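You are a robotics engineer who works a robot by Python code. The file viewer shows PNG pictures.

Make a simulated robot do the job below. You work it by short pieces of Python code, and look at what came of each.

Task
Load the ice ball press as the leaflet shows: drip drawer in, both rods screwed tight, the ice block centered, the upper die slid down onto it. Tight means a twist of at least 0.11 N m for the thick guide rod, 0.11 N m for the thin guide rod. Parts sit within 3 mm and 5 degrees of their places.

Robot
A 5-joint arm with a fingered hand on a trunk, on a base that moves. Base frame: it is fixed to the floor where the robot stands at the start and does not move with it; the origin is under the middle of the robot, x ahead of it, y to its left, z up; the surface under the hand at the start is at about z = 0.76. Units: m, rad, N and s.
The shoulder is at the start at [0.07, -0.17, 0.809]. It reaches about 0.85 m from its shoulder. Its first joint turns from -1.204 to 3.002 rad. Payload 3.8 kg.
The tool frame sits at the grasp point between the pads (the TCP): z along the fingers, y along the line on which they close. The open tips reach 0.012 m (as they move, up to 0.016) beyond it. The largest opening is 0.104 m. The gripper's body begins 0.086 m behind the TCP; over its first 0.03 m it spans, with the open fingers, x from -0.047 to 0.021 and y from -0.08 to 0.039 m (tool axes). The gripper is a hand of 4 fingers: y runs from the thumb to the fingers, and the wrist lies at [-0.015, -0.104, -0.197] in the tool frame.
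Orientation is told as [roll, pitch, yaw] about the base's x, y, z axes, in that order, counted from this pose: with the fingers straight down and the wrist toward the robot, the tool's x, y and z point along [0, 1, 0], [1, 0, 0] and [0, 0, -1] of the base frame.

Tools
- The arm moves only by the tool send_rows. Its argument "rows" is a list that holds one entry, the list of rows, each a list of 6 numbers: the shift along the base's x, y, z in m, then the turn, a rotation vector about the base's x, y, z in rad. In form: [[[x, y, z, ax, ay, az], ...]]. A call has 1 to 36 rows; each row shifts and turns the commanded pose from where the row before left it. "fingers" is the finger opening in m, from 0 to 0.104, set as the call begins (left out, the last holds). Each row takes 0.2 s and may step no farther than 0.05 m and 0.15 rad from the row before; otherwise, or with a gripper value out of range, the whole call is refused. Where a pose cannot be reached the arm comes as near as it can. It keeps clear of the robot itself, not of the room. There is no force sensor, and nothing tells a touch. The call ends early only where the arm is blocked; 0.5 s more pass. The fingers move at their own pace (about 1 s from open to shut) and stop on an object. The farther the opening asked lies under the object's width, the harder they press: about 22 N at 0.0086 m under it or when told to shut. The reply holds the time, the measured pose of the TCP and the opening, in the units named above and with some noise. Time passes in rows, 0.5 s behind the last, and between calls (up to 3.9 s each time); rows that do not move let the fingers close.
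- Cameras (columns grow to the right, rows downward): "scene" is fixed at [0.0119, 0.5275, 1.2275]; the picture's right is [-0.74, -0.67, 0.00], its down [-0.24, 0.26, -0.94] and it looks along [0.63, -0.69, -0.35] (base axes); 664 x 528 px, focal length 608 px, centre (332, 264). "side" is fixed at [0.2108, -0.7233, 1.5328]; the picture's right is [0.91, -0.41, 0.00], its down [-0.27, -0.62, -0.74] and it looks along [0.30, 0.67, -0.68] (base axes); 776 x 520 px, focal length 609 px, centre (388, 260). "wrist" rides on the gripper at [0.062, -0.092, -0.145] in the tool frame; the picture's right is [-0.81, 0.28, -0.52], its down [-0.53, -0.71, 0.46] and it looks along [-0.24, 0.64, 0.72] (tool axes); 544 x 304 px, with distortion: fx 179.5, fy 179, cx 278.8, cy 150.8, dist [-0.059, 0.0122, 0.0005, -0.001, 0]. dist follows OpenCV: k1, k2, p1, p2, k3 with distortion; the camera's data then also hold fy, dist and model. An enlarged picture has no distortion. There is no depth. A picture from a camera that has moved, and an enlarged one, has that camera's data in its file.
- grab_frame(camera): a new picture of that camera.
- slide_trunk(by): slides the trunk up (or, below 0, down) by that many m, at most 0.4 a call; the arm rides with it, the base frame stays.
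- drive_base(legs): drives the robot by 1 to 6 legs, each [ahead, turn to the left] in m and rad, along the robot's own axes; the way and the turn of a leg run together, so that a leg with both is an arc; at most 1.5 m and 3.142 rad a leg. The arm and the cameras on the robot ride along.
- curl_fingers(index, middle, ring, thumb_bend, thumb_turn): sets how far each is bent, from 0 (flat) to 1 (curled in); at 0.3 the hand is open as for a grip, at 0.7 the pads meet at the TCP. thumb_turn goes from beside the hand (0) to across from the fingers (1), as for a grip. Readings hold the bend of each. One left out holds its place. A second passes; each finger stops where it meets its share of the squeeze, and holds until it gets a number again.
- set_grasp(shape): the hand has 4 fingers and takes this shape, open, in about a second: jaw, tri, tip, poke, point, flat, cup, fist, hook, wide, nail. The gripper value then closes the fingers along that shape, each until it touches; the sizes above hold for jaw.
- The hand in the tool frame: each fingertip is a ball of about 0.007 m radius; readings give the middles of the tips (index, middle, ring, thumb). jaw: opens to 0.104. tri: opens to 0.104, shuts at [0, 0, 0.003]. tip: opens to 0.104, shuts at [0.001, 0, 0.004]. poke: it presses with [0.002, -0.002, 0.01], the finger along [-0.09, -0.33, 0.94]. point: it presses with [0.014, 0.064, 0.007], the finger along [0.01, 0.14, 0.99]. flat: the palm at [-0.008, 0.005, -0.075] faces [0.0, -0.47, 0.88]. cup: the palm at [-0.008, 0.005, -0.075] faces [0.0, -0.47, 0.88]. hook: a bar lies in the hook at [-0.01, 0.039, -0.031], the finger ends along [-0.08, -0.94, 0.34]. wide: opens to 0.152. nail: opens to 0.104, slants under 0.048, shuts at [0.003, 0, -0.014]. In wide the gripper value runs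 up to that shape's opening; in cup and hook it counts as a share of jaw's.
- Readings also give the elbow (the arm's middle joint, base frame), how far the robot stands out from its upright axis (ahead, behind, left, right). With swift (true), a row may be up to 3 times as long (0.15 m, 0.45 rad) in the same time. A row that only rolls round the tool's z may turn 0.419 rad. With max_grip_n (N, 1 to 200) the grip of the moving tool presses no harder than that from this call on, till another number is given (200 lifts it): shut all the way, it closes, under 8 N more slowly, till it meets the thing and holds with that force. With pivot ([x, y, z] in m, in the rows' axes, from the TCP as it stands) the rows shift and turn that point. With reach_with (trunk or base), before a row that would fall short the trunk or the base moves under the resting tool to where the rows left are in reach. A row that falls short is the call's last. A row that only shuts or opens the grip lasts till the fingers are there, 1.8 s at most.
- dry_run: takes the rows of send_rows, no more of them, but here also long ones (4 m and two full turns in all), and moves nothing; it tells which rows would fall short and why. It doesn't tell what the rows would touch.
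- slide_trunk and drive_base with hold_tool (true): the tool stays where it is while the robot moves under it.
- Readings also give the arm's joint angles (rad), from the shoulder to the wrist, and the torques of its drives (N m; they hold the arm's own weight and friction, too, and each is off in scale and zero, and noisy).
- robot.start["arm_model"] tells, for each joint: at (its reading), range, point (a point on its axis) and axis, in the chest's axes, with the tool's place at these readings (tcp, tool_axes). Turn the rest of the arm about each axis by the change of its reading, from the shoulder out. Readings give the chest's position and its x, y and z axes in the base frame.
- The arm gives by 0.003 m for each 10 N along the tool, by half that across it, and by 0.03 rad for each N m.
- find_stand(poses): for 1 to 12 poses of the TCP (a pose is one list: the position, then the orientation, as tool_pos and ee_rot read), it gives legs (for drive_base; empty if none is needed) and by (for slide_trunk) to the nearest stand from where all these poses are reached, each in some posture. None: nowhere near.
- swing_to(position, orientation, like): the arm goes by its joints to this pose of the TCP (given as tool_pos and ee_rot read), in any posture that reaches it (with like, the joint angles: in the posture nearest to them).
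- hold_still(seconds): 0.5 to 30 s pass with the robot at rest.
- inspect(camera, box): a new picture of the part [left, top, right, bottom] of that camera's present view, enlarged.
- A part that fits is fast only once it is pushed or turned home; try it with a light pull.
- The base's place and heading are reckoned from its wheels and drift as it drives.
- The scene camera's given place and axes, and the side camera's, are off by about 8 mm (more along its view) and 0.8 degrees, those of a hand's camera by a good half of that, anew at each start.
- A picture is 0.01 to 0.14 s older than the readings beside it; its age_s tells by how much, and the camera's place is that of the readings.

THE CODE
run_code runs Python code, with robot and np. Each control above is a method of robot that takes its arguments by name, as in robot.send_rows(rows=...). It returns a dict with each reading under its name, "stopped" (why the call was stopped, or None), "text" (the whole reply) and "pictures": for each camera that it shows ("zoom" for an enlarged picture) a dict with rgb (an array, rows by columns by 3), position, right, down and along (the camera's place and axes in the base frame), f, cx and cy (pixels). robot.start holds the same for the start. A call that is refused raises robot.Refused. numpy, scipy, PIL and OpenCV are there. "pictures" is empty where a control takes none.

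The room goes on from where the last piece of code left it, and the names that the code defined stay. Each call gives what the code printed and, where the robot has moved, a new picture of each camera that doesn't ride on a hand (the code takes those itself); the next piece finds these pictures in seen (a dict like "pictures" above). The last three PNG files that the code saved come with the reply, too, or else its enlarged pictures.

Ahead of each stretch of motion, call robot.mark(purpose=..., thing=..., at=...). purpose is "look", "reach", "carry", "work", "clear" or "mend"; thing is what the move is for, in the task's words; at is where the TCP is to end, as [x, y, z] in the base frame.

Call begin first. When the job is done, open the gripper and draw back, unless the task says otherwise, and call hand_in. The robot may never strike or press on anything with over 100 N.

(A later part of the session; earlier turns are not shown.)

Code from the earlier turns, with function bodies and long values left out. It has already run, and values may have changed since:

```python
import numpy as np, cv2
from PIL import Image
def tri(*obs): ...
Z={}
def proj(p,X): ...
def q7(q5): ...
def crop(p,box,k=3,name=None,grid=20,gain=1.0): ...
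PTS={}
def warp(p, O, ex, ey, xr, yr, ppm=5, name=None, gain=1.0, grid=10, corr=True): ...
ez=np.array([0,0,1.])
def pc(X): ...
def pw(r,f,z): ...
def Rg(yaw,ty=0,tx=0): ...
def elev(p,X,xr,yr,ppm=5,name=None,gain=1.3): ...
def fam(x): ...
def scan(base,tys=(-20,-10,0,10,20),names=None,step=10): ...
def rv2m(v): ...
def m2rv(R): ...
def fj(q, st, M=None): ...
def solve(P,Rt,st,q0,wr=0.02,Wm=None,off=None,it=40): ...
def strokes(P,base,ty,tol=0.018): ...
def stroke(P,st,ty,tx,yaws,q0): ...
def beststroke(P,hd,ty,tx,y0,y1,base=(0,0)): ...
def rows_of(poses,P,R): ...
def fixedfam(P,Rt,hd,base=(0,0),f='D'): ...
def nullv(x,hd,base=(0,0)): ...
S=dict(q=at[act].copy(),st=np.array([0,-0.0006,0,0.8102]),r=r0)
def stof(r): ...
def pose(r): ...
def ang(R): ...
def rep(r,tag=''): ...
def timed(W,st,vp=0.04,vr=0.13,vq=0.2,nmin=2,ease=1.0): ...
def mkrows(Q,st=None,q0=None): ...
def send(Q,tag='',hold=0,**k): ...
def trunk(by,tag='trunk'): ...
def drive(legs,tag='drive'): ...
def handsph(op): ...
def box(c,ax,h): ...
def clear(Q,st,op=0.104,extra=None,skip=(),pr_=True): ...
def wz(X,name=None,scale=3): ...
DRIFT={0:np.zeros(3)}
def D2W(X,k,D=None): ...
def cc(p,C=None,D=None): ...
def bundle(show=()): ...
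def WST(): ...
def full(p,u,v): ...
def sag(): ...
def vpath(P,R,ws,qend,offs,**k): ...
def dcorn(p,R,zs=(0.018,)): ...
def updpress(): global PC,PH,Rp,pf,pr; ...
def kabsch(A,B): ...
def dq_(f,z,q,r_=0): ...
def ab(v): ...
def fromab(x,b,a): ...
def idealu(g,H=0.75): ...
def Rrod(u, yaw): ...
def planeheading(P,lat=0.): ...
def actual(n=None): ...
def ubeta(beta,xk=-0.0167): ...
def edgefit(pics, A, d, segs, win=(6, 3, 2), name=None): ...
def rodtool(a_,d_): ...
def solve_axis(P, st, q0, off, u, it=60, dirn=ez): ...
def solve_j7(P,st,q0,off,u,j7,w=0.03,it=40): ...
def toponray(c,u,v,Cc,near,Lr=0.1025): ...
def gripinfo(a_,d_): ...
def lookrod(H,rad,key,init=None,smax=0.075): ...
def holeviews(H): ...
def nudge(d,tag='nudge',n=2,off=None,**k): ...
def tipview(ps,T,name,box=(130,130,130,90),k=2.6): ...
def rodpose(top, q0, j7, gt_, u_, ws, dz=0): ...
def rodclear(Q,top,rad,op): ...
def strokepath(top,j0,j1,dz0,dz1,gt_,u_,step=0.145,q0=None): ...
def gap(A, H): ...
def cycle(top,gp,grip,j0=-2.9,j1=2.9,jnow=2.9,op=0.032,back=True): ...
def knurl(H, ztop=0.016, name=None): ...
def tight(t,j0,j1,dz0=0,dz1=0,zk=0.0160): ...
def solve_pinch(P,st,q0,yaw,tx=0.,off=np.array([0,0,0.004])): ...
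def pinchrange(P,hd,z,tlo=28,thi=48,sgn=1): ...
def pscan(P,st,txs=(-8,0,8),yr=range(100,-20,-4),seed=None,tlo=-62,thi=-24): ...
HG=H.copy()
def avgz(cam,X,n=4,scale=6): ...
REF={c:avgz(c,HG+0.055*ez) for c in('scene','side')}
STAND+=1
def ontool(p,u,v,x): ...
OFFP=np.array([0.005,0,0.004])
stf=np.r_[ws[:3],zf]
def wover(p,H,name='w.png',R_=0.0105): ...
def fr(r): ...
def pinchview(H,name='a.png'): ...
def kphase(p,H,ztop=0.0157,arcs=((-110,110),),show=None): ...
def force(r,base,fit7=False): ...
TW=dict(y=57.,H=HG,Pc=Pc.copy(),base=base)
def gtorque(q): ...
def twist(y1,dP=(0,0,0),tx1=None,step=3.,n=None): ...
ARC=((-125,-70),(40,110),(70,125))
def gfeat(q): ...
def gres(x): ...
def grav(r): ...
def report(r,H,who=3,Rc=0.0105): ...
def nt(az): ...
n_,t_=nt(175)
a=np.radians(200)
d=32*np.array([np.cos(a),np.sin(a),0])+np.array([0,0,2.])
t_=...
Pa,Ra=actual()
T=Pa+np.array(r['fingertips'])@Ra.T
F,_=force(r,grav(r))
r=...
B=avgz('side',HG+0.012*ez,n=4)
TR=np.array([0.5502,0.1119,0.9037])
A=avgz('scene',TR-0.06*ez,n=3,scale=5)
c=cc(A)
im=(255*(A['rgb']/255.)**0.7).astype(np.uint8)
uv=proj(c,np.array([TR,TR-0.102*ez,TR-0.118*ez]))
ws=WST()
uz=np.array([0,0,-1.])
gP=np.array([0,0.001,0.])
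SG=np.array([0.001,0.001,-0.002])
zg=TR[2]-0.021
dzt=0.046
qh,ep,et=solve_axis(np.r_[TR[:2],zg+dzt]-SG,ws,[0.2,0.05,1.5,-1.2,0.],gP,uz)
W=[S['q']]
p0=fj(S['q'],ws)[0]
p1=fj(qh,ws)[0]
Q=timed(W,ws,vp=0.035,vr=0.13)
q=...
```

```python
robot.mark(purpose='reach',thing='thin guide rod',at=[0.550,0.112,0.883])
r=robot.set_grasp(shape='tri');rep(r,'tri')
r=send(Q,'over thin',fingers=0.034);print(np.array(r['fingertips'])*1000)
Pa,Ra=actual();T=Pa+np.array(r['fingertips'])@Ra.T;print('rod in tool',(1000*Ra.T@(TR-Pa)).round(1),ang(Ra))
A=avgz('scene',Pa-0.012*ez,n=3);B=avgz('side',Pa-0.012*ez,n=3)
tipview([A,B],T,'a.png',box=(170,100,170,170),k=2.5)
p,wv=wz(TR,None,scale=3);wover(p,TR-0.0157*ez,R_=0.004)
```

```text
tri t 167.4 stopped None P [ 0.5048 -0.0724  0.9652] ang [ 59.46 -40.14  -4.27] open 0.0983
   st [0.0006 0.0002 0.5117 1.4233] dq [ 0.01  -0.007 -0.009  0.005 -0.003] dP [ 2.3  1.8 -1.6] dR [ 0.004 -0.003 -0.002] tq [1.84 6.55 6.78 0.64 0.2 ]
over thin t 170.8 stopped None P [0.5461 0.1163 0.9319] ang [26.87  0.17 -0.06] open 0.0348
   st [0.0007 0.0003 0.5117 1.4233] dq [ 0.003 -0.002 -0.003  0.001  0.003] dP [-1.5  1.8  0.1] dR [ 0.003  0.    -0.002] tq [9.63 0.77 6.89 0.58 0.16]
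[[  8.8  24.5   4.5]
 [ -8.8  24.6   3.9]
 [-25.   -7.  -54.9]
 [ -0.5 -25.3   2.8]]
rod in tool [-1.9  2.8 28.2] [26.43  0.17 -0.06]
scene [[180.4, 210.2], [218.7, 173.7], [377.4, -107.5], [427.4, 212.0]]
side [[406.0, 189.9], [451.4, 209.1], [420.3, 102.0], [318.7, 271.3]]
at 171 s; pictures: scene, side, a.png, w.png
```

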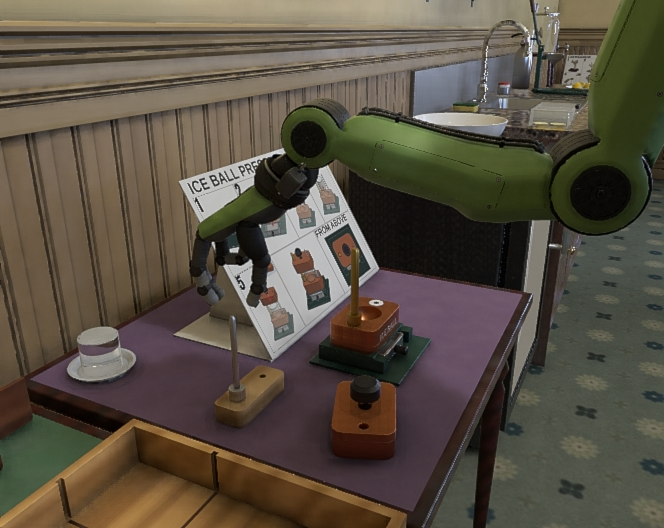

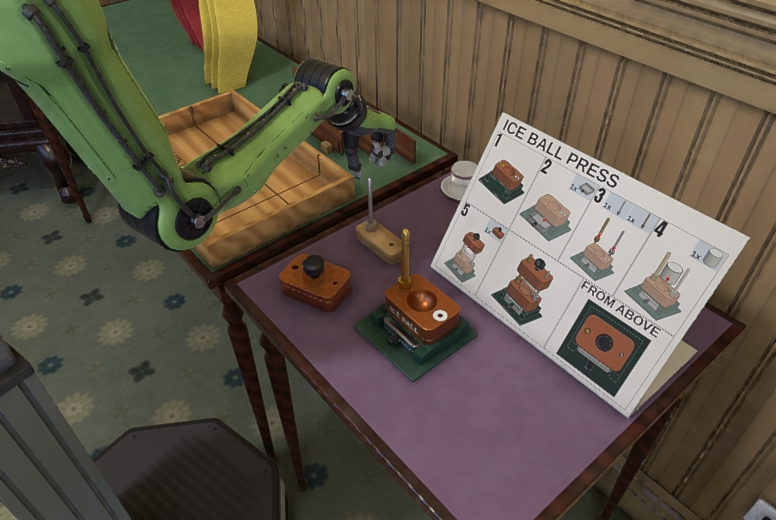

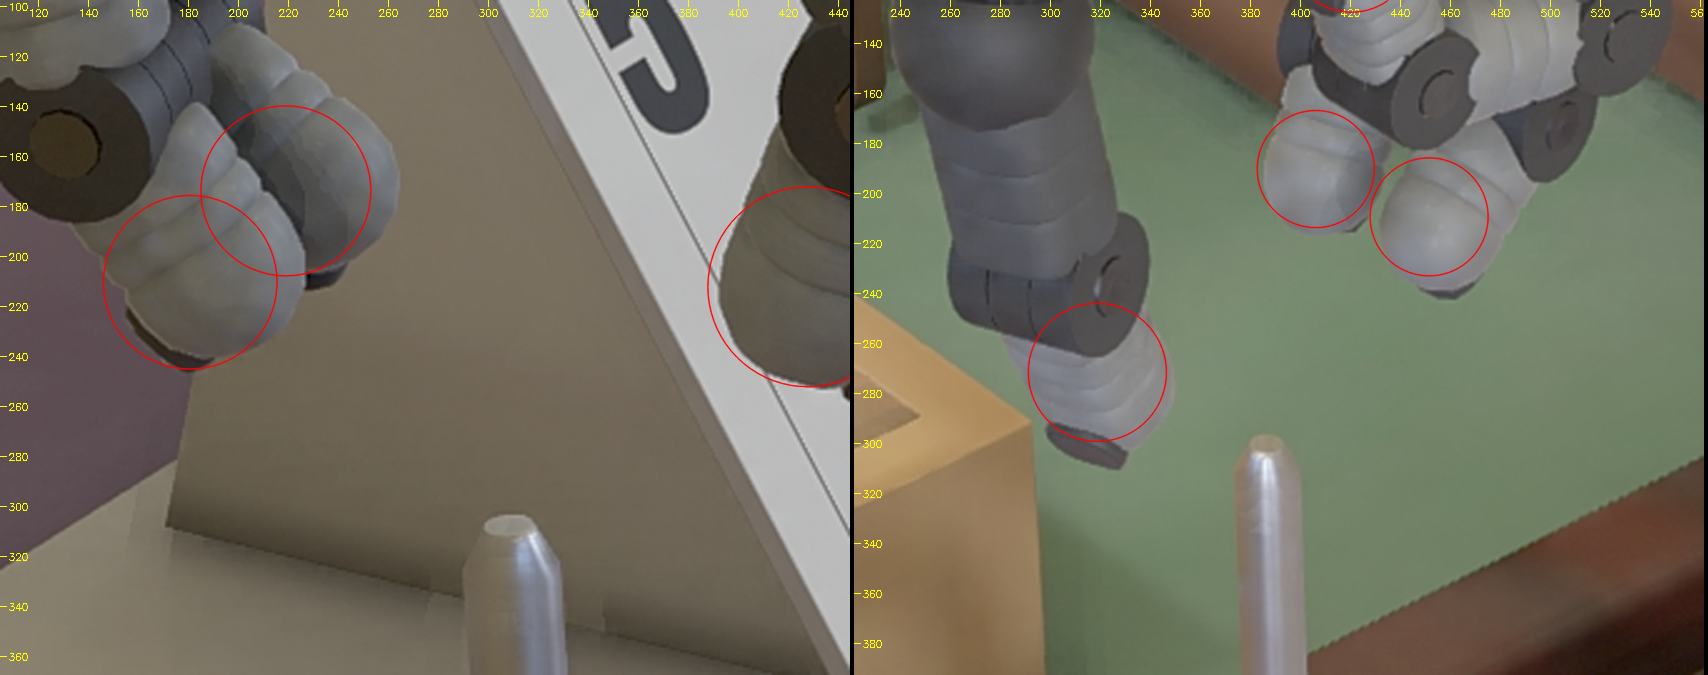

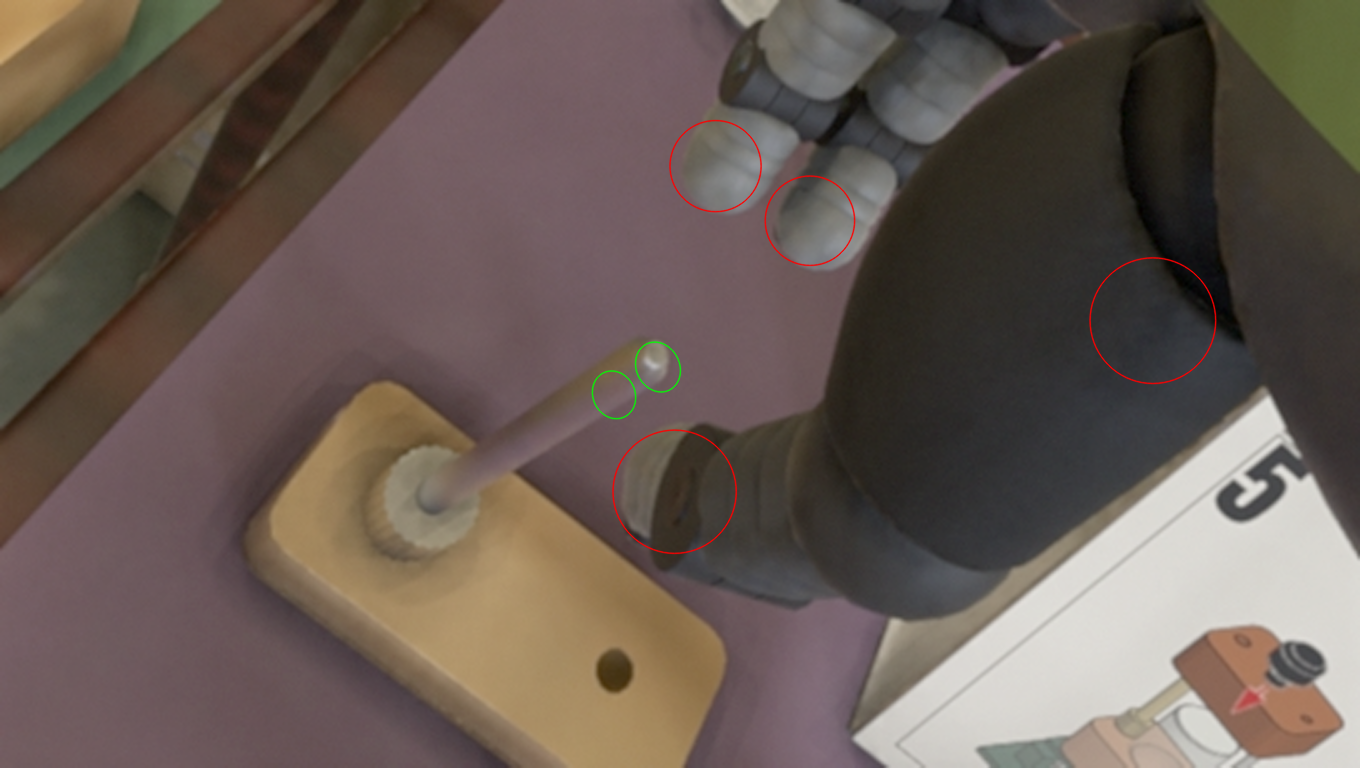

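```python
r=trunk(-0.048);S['st'][3]=stof(r)[3]-0.0011
r=send([S['q']]*3,'pinch',fingers=0.0,max_grip_n=7);print(np.array(r['fingertips'])*1000,r['bend'],force(r,grav(r)))
Pa,Ra=actual();T=Pa+np.array(r['fingertips'])@Ra.T;print('rod in tool',(1000*Ra.T@(TR-Pa)).round(1),ang(Ra))
A=avgz('scene',Pa-0.0*ez,n=3);B=avgz('side',Pa-0.0*ez,n=3)
tipview([A,B],T,'a.png',box=(150,150,150,120),k=2.8)
p,wv=wz(Pa,None,scale=4);wover(p,TR-0.0157*ez,R_=0.004)
```

```text
trunk t 172.0 stopped None P [0.5488 0.1152 0.8835] ang [26.81  0.17 -0.11] open 0.0348
   st [0.001  0.0013 0.5117 1.376 ] dq [ 0.001  0.    -0.008  0.006  0.005] dP [ 0.9 -0.3 -1. ] dR [ 0.004 -0.    -0.003] tq [9.87 1.56 6.93 0.78 0.15]
pinch t 175.0 stopped None P [0.5486 0.1138 0.8834] ang [26.81  0.06 -0.11] open 0.0004
   st [0.0011 0.0012 0.5117 1.376 ] dq [ 0.005  0.    -0.011  0.009  0.005] dP [ 0.6 -1.6 -1.1] dR [ 0.002 -0.001 -0.003] tq [10.28  1.29  7.03  0.47  0.08]
[[  9.2   7.3   4.6]
 [ -9.4   5.5   2.9]
 [-25.4  -6.1 -64.8]
 [ -0.8  -5.6   2.9]] [0.68, 0.71, 1.0, 0.7, 1.0] (array([-0.355, -0.786,  0.239]), array([-0.41,  0.13,  0.08,  0.02,  0.02]))
rod in tool [  1.5   1.7 -20.3] [26.37  0.06 -0.11]
scene [[264.0, 274.0], [309.6, 227.9], [374.7, -92.7], [341.4, 252.9]]
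side [[369.3, 247.4], [411.9, 268.6], [423.6, 116.3], [366.3, 274.9]]
at 175 s; pictures: scene, side, a.png, w.png
```

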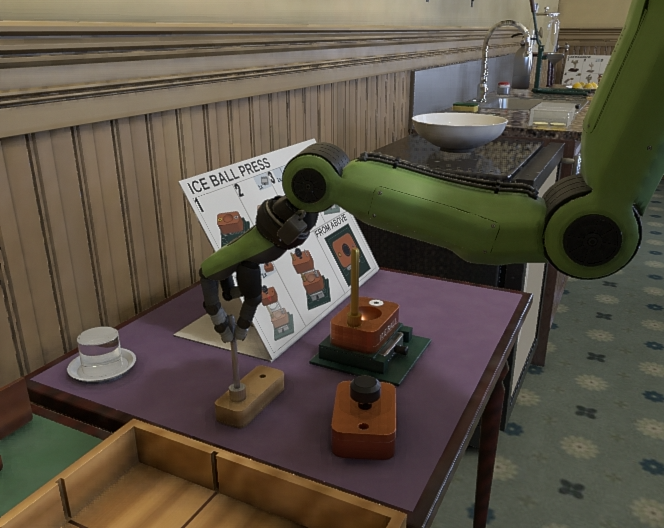

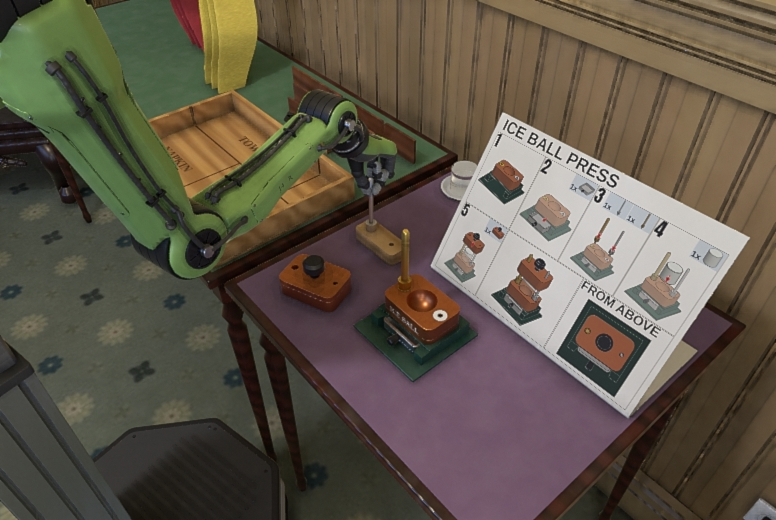

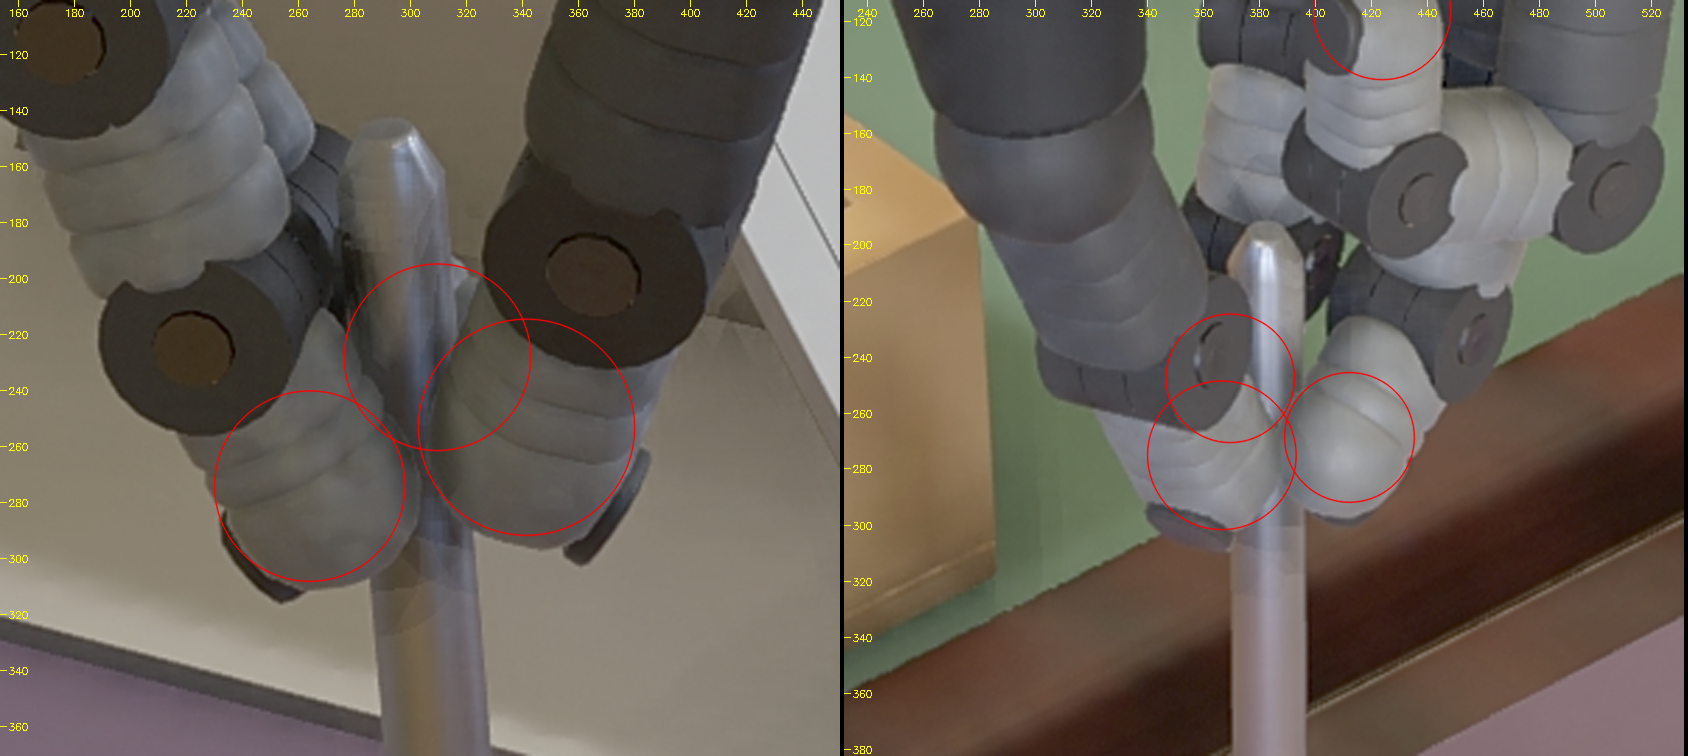

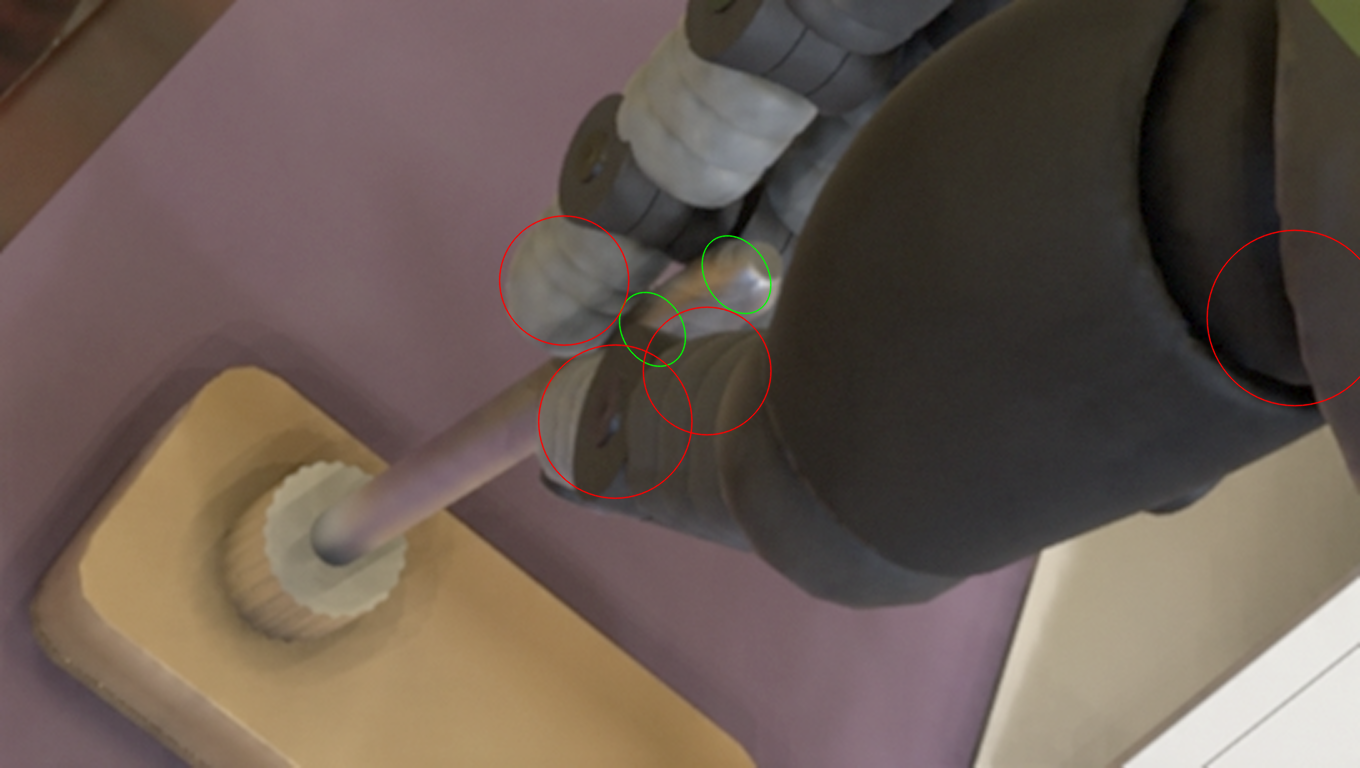

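```python
robot.mark(purpose='carry',thing='thin guide rod',at=[0.548,-0.172,0.935])
HB=np.r_[TR[:2],TR[2]-0.118]
A0=avgz('scene',HB+0.012*ez,n=2);print(gap(A0,HB));z0=actual()[0][2]
r=trunk(0.008);S['st'][3]=stof(r)[3]-0.0011;print(np.array(r['fingertips'])*1000)
A=avgz('scene',HB+0.012*ez,n=2);print(gap(A,HB),actual()[0][2]-z0)
u,v=proj(cc(A),HB)[0].astype(int);Image.fromarray(np.hstack([crop(p,(u-90,v-190,u+90,v+50),3,None,gain=1.5) for p in(A0,A)])).save('a.png')
```

```text
(np.float64(16.6), np.float64(0.6))
trunk t 175.9 stopped None P [0.5491 0.1145 0.8904] ang [26.81  0.06 -0.06] open 0.0004
   st [0.0007 0.0003 0.5117 1.3832] dq [ 0.005  0.    -0.006  0.002  0.005] dP [ 1.5  0.  -1.3] dR [ 0.001 -0.    -0.003] tq [9.95 1.54 7.73 0.63 0.12]
[[  9.2   7.3   4.6]
 [ -9.4   5.5   2.9]
 [-24.6  -5.3 -64.1]
 [ -0.8  -5.6   2.9]]
(np.float64(23.7), np.float64(7.5)) 0.007000000000000006
at 176 s; pictures: scene, side, a.png
```

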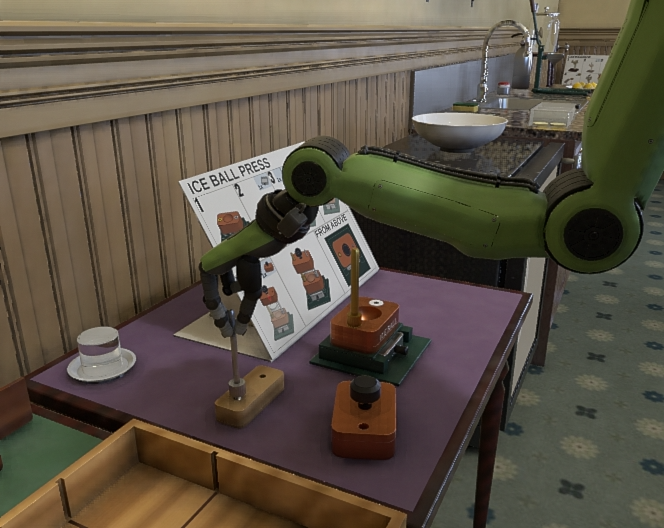

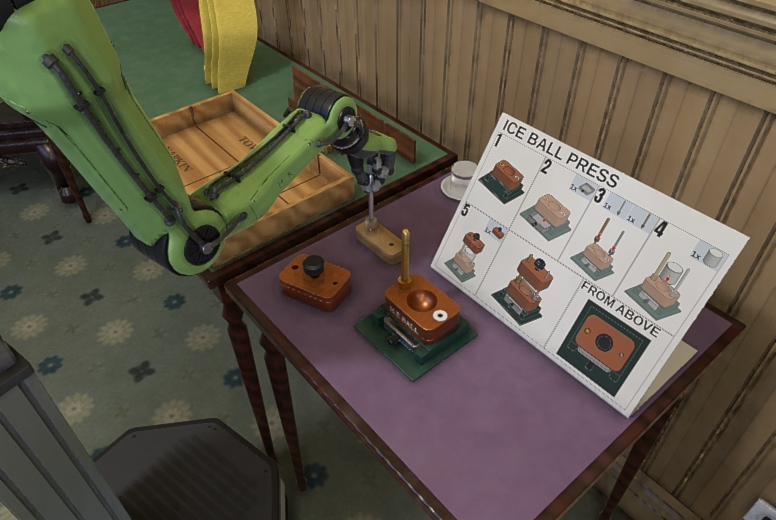

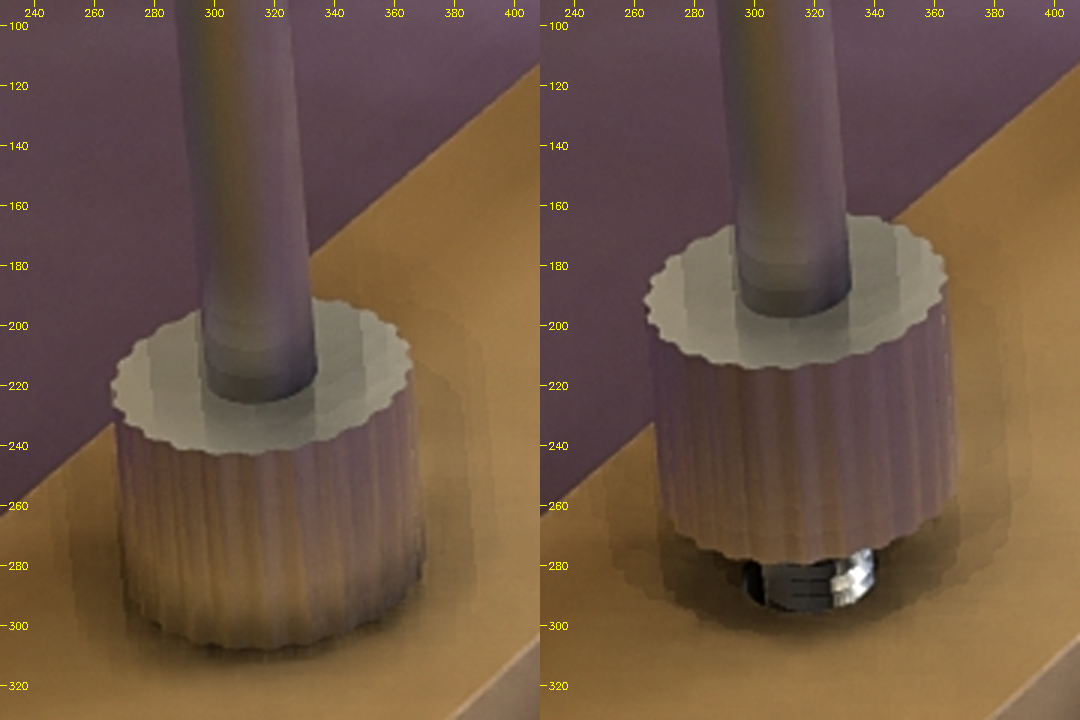

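```python
r=trunk(0.085);S['st'][3]=stof(r)[3]-0.0011;print(np.array(r['fingertips'])*1000)
Pa,Ra=actual();HW=PTS['white'].copy();HW[2]=0.826
X0=np.r_[TR[:2],TR[2]-0.130+0.092]
a_,d_=lookrod(HW,0.004,'thin1',init=(X0,ez),smax=0.065)
tipt,ut=rodtool(a_,d_);print(tipt,ut)
```

```text
trunk t 177.5 stopped None P [0.5502 0.1138 0.9744] ang [26.81  0.06 -0.06] open 0.0004
   st [-0.0006 -0.0002  0.5117  1.4686] dq [ 0.005  0.    -0.011  0.008  0.005] dP [ 3.9 -0.2 -2.7] dR [ 0.001 -0.    -0.003] tq [10.31  0.94  7.71  0.65  0.15]
[[  9.3   4.4   2.5]
 [ -8.4   3.5   3. ]
 [-25.8  -4.1 -66.1]
 [  0.9  -2.3   1.4]]
edge fit n [26, 31] med 0.27
stub [0.5481 0.1095 0.8657] off hole [ -0.  281.6  39.7] dir [0.0069 0.0022 1.    ] tilt 0.4
[-0.0007 -0.0006  0.1103] [-0.0011  0.0071 -1.    ]
at 178 s; pictures: scene, side, a.png
```

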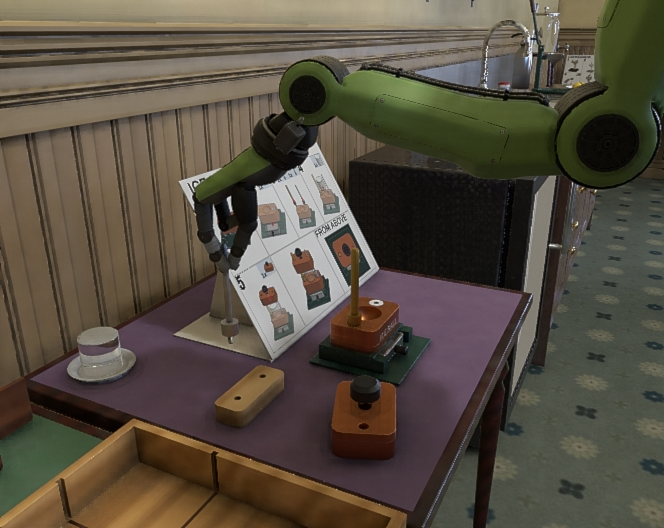

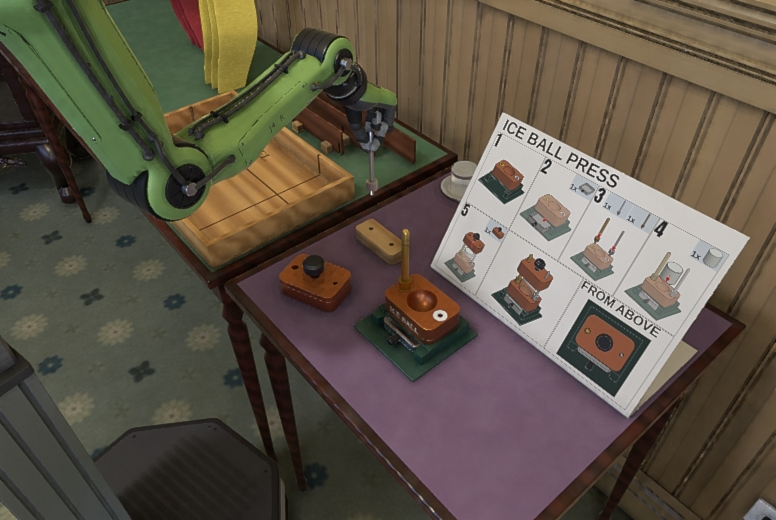

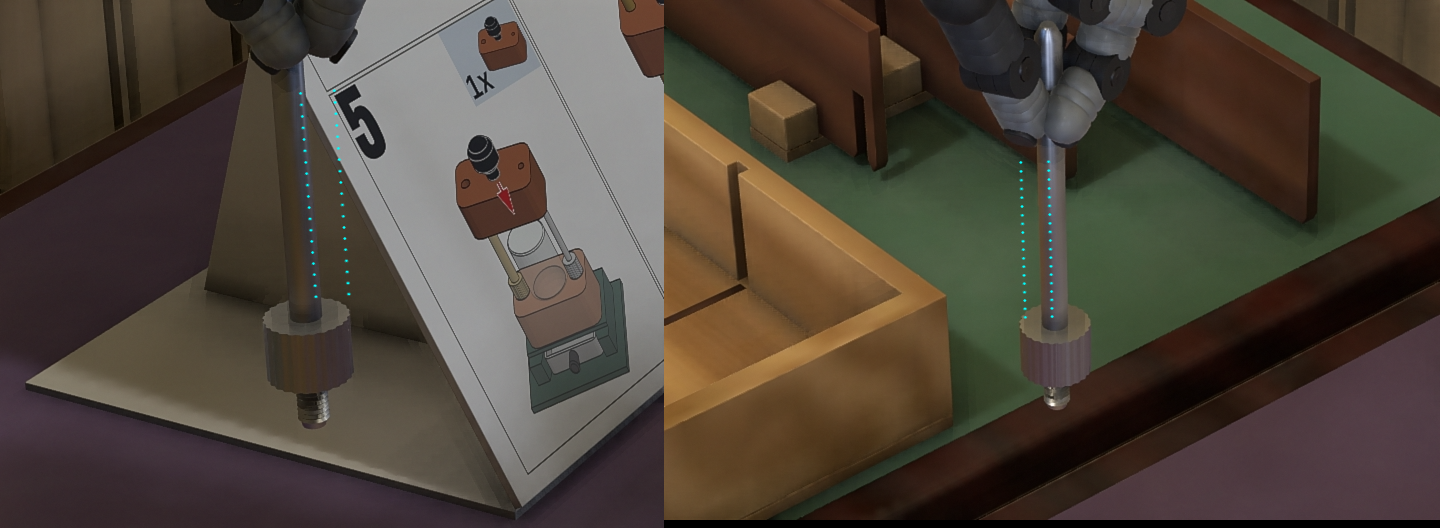

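```python
T=Pa+np.array(S['r']['fingertips'])@Ra.T
A=avgz('scene',Pa,n=3);B=avgz('side',Pa,n=3)
tipview([A,B],T,'b.png',box=(150,150,150,120),k=2.8)
p,wv=wz(Pa,None,scale=4);wover(p,TR-0.0157*ez,R_=0.004)
ct,res=tri((cc(Z['scene_thin1']),307,317),(cc(Z['side_thin1']),1055-664,327));st_,res2=tri((cc(Z['scene_thin1']),314.5,422),(cc(Z['side_thin1']),1056.5-664,402));print(ct,res,st_,res2)
a_,d_=lookrod(HW,0.004,'thin1',init=(ct-0.028*ez,ez),smax=0.065)
tipt,ut=rodtool(a_,d_);print(tipt,ut)
```

```text
scene [[271.7, 268.2], [314.5, 240.4], [365.7, -112.2], [320.8, 251.6]]
side [[359.3, 248.3], [404.2, 272.2], [429.8, 85.5], [366.0, 264.9]]
[0.5549 0.1125 0.8943] [np.float64(0.3), np.float64(0.3)] [0.5546 0.113  0.8657] [np.float64(0.2), np.float64(0.2)]
edge fit n [52, 57] med 0.25
stub [0.5547 0.113  0.8663] off hole [  6.6 285.   40.3] dir [0.006  0.0037 1.    ] tilt 0.4
[-0.0006  0.0068  0.1097] [ 0.0007  0.007  -1.    ]
at 178 s; pictures: b.png, w.png, a.png
```

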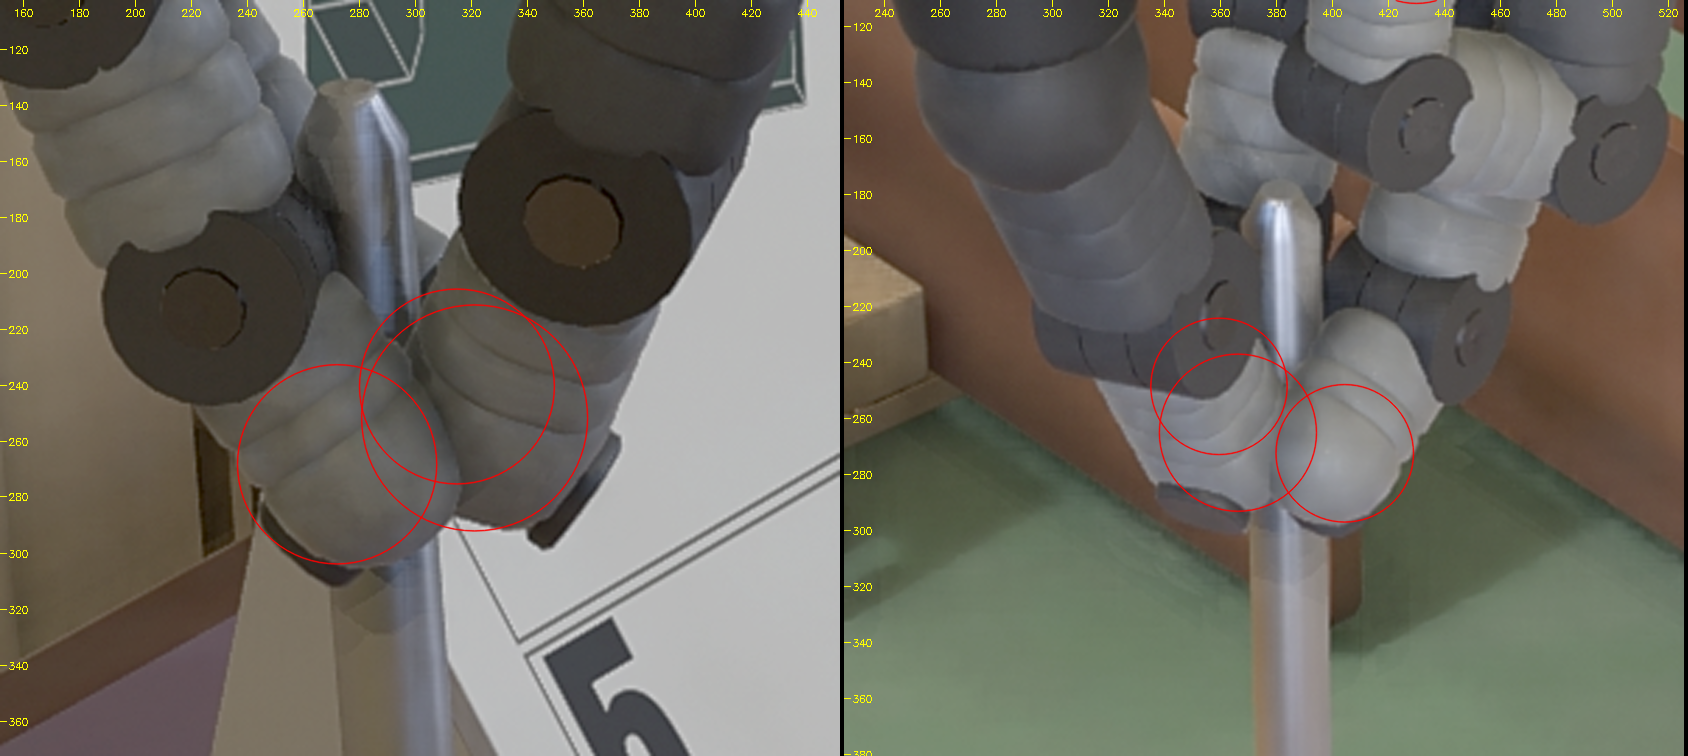

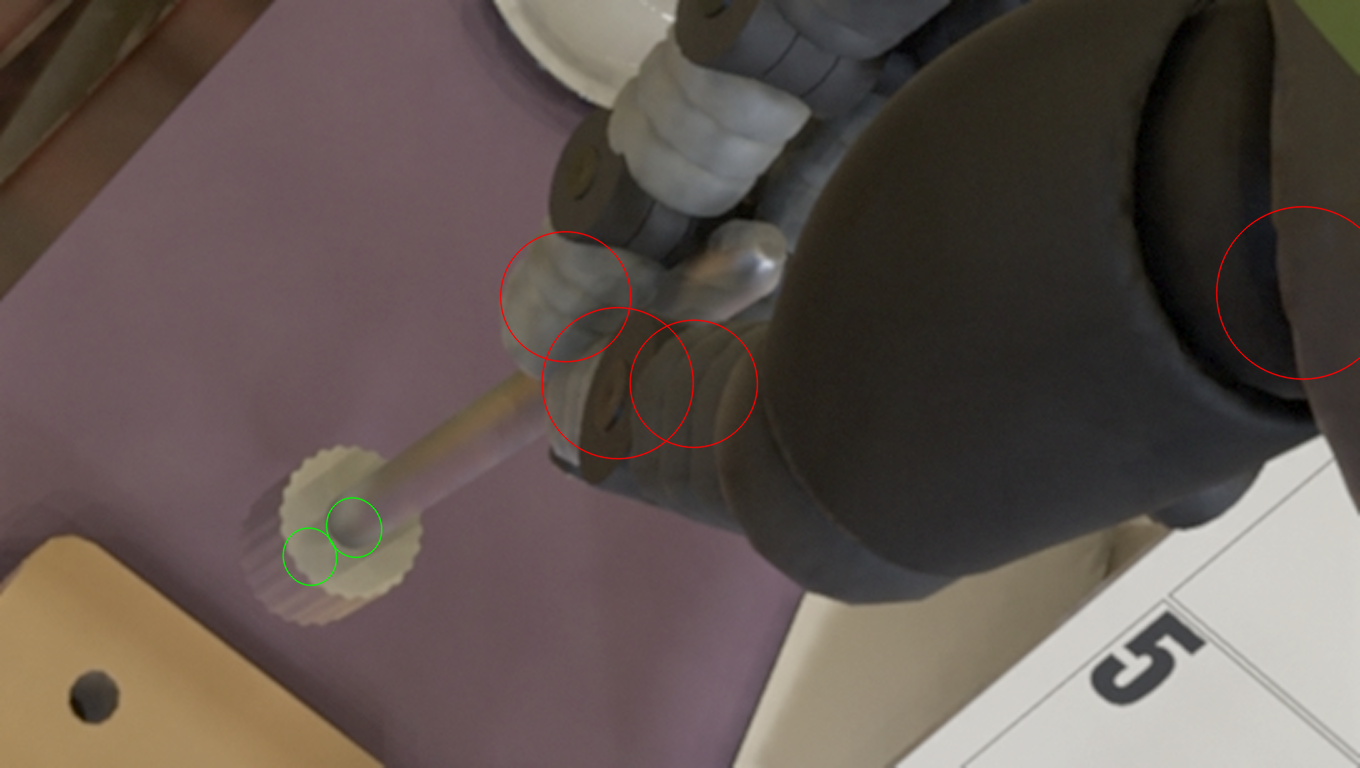

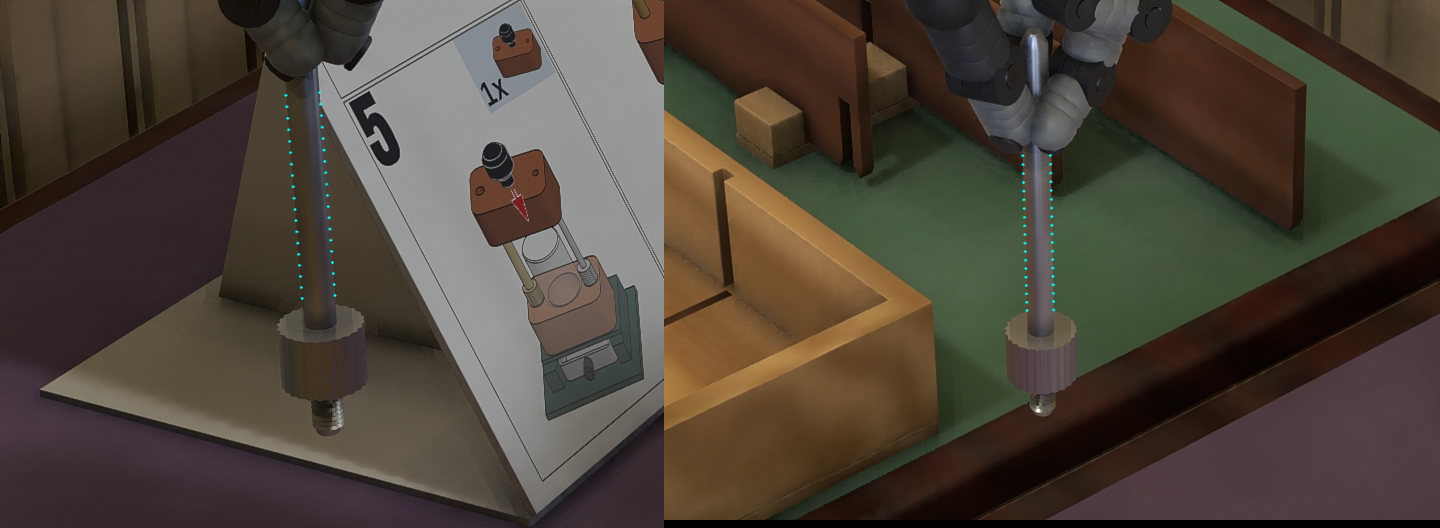

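```python
ws=WST();hdw=planeheading(HW);print(hdw)
stw=np.array([0.0005,0.0003,hdw,ws[3]]);p0,R0_,_,_=fj(S['q'],ws)
qw,ep,et=solve_axis(np.r_[HW[:2],(p0+R0_@tipt)[2]],stw,S['q'],tipt,ut);print(qw,S['q'],ep,et)
r=send([S['q']+(qw-S['q'])*s for s in(0.3,0.7,1.0)],'out');print(np.array(r['fingertips'])*1000)
r=drive([[0,float(hdw-ws[2])]]);STAND+=1;DRIFT[STAND]=DRIFT[STAND-1].copy();ws=WST();print(ws,np.array(r['fingertips'])*1000)
```

```text
-0.004613417860138136
[ 0.1548  0.0288  1.6452 -1.148   0.0484] [ 0.1354  0.0279  1.6728 -1.1632  0.0463] [-0.  0.  0.] 0.0
out t 178.4 stopped None P [0.5553 0.117  0.9762] ang [26.64  0.23 -0.34] open 0.0004
   st [-0.0009 -0.0001  0.5117  1.4686] dq [ 0.002 -0.001 -0.008  0.007  0.004] dP [ 1.9 -0.4 -0.8] dR [ 0.003  0.002 -0.004] tq [11.37  0.81  7.05  0.76  0.16]
[[  9.3   4.4   2.5]
 [ -8.4   3.5   3. ]
 [-25.8  -4.1 -66.1]
 [  0.9  -2.3   1.4]]
drive t 180.4 stopped None P [ 0.5405 -0.1719  0.9754] ang [-3.09  0.4  -0.46] open 0.0004
   st [-0.0007  0.0001 -0.0056  1.4686] dq [ 0.002 -0.001 -0.008  0.007  0.008] dP [ 1.3 -0.  -1.6] dR [ 0.006 -0.001 -0.005] tq [11.08  2.08  7.64  0.71  0.16]
[-0.0008  0.0003 -0.0133  1.4675] [[  9.3   4.4   2.5]
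 [ -8.4   3.5   3. ]
 [-25.8  -4.1 -66.1]
 [  0.9  -2.3   1.4]]
at 180 s; pictures: scene, side
```

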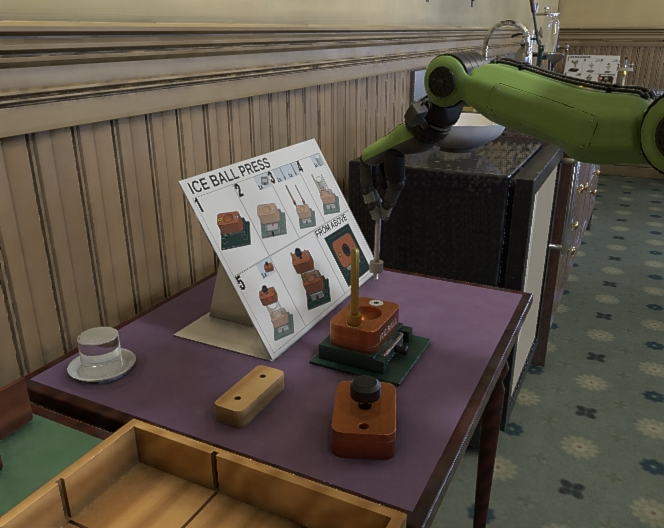

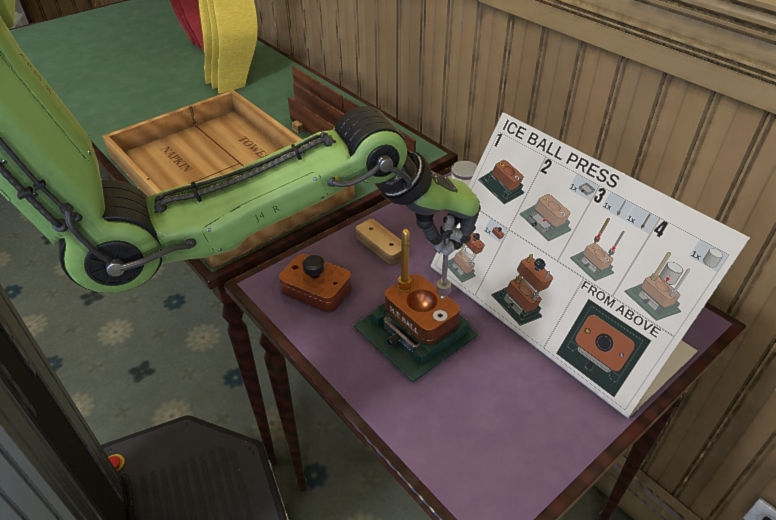

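```python
A=avgz('scene',HW+0.035*ez,n=4);B=avgz('side',HW+0.035*ez,n=4);o=[]
for p in(A,B):
    u,v=proj(cc(p),HW)[0];print(u,v);u=int(u);v=int(v)
    im=(255*(p['rgb']/255.)**0.7).astype(np.uint8);o.append(crop({'rgb':im},(u-90,v-280,u+90,v+40),3))
Image.fromarray(np.hstack(o)).save('b.png')
a_,d_=lookrod(HW,0.004,'thin2',smax=0.065)
```

```text
310.76789476139027 359.5480381020807
369.6929602671506 348.7192446901982
edge fit n [33, 55] med 0.28
stub [ 0.546  -0.1793  0.8663] off hole [-2.1 -7.3 40.3] dir [-0.0155 -0.0101  0.9998] tilt 1.1
at 180 s; pictures: b.png, a.png
```

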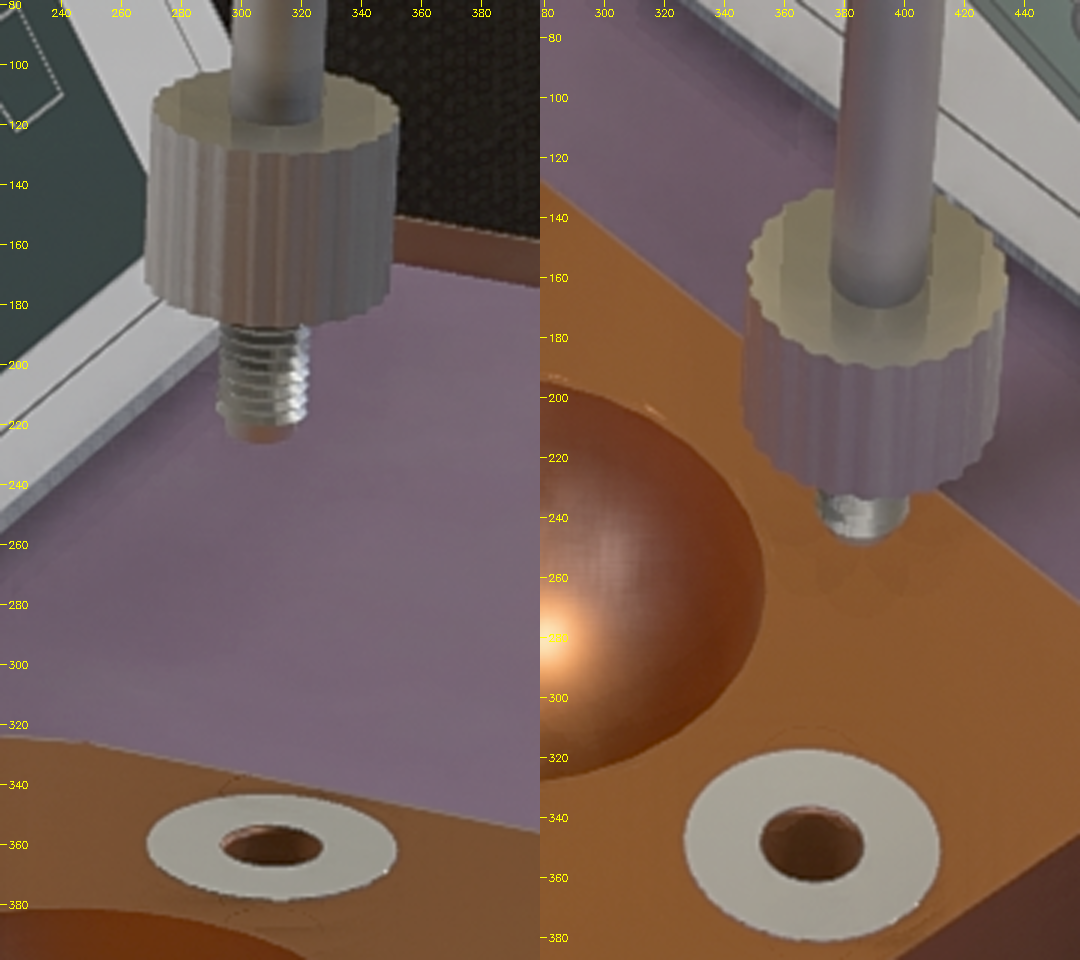

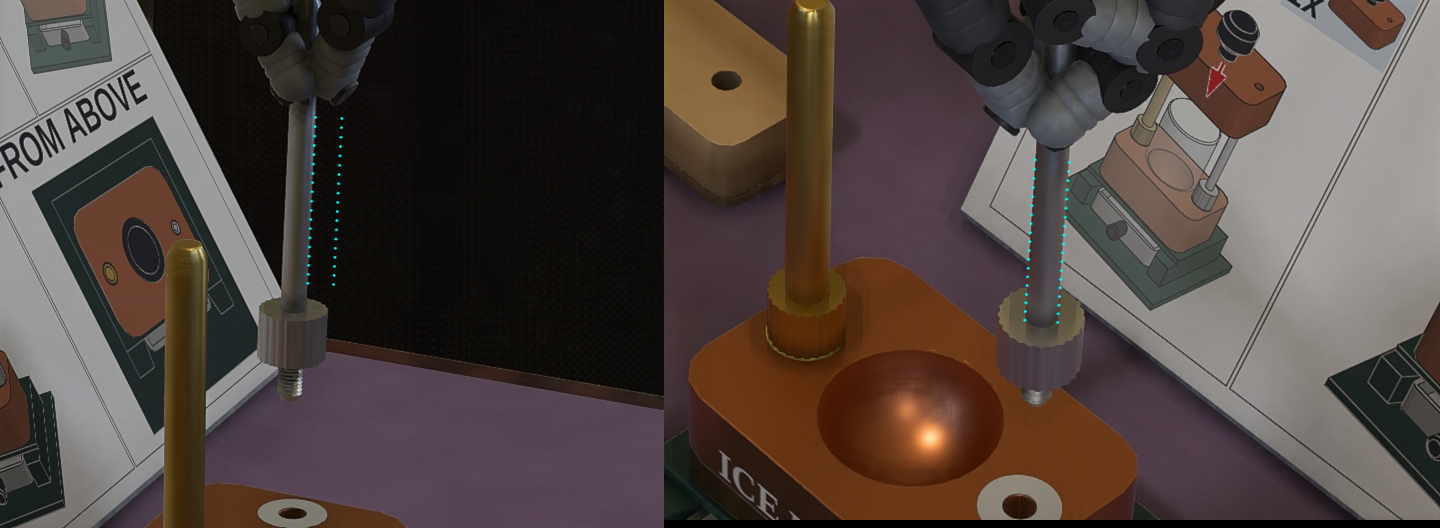

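```python
se,rs=tri((cc(A),306.5,221.5),(cc(B),385.5,240.5));ct,rc=tri((cc(A),311.5,115.5),(cc(B),391,159.5));hw,rh=tri((cc(A),310.3,360.3),(cc(B),369.3,348.8))
print(se,rs,ct,rc,hw,rh,HW);HW=np.r_[hw[:2],0.826]
a_,d_=lookrod(HW,0.004,'thin2',init=(ct-0.028*ez,ez),smax=0.06)
print((1000*(se-HW)).round(1),(1000*(ct-HW)).round(1))
print('rod in tool by odometry',rodtool(a_,d_),tipt,ut)
```

```text
[ 0.5505 -0.1716  0.8652] [np.float64(0.1), np.float64(0.1)] [ 0.55   -0.172   0.8949] [np.float64(0.0), np.float64(0.0)] [ 0.5481 -0.1719  0.8258] [np.float64(0.0), np.float64(0.0)] [ 0.5481 -0.172   0.826 ]
edge fit n [52, 47] med 0.26
stub [ 0.5504 -0.1716  0.8669] off hole [ 2.3  0.3 40.9] dir [-0.0149 -0.0133  0.9998] tilt 1.1
[ 2.4  0.2 39.2] [ 1.9 -0.2 68.9]
rod in tool by odometry (array([0.0048, 0.0116, 0.1091]), array([-0.0135, -0.0071, -0.9999])) [-0.0006  0.0068  0.1097] [ 0.0007  0.007  -1.    ]
at 180 s; pictures: a.png
```

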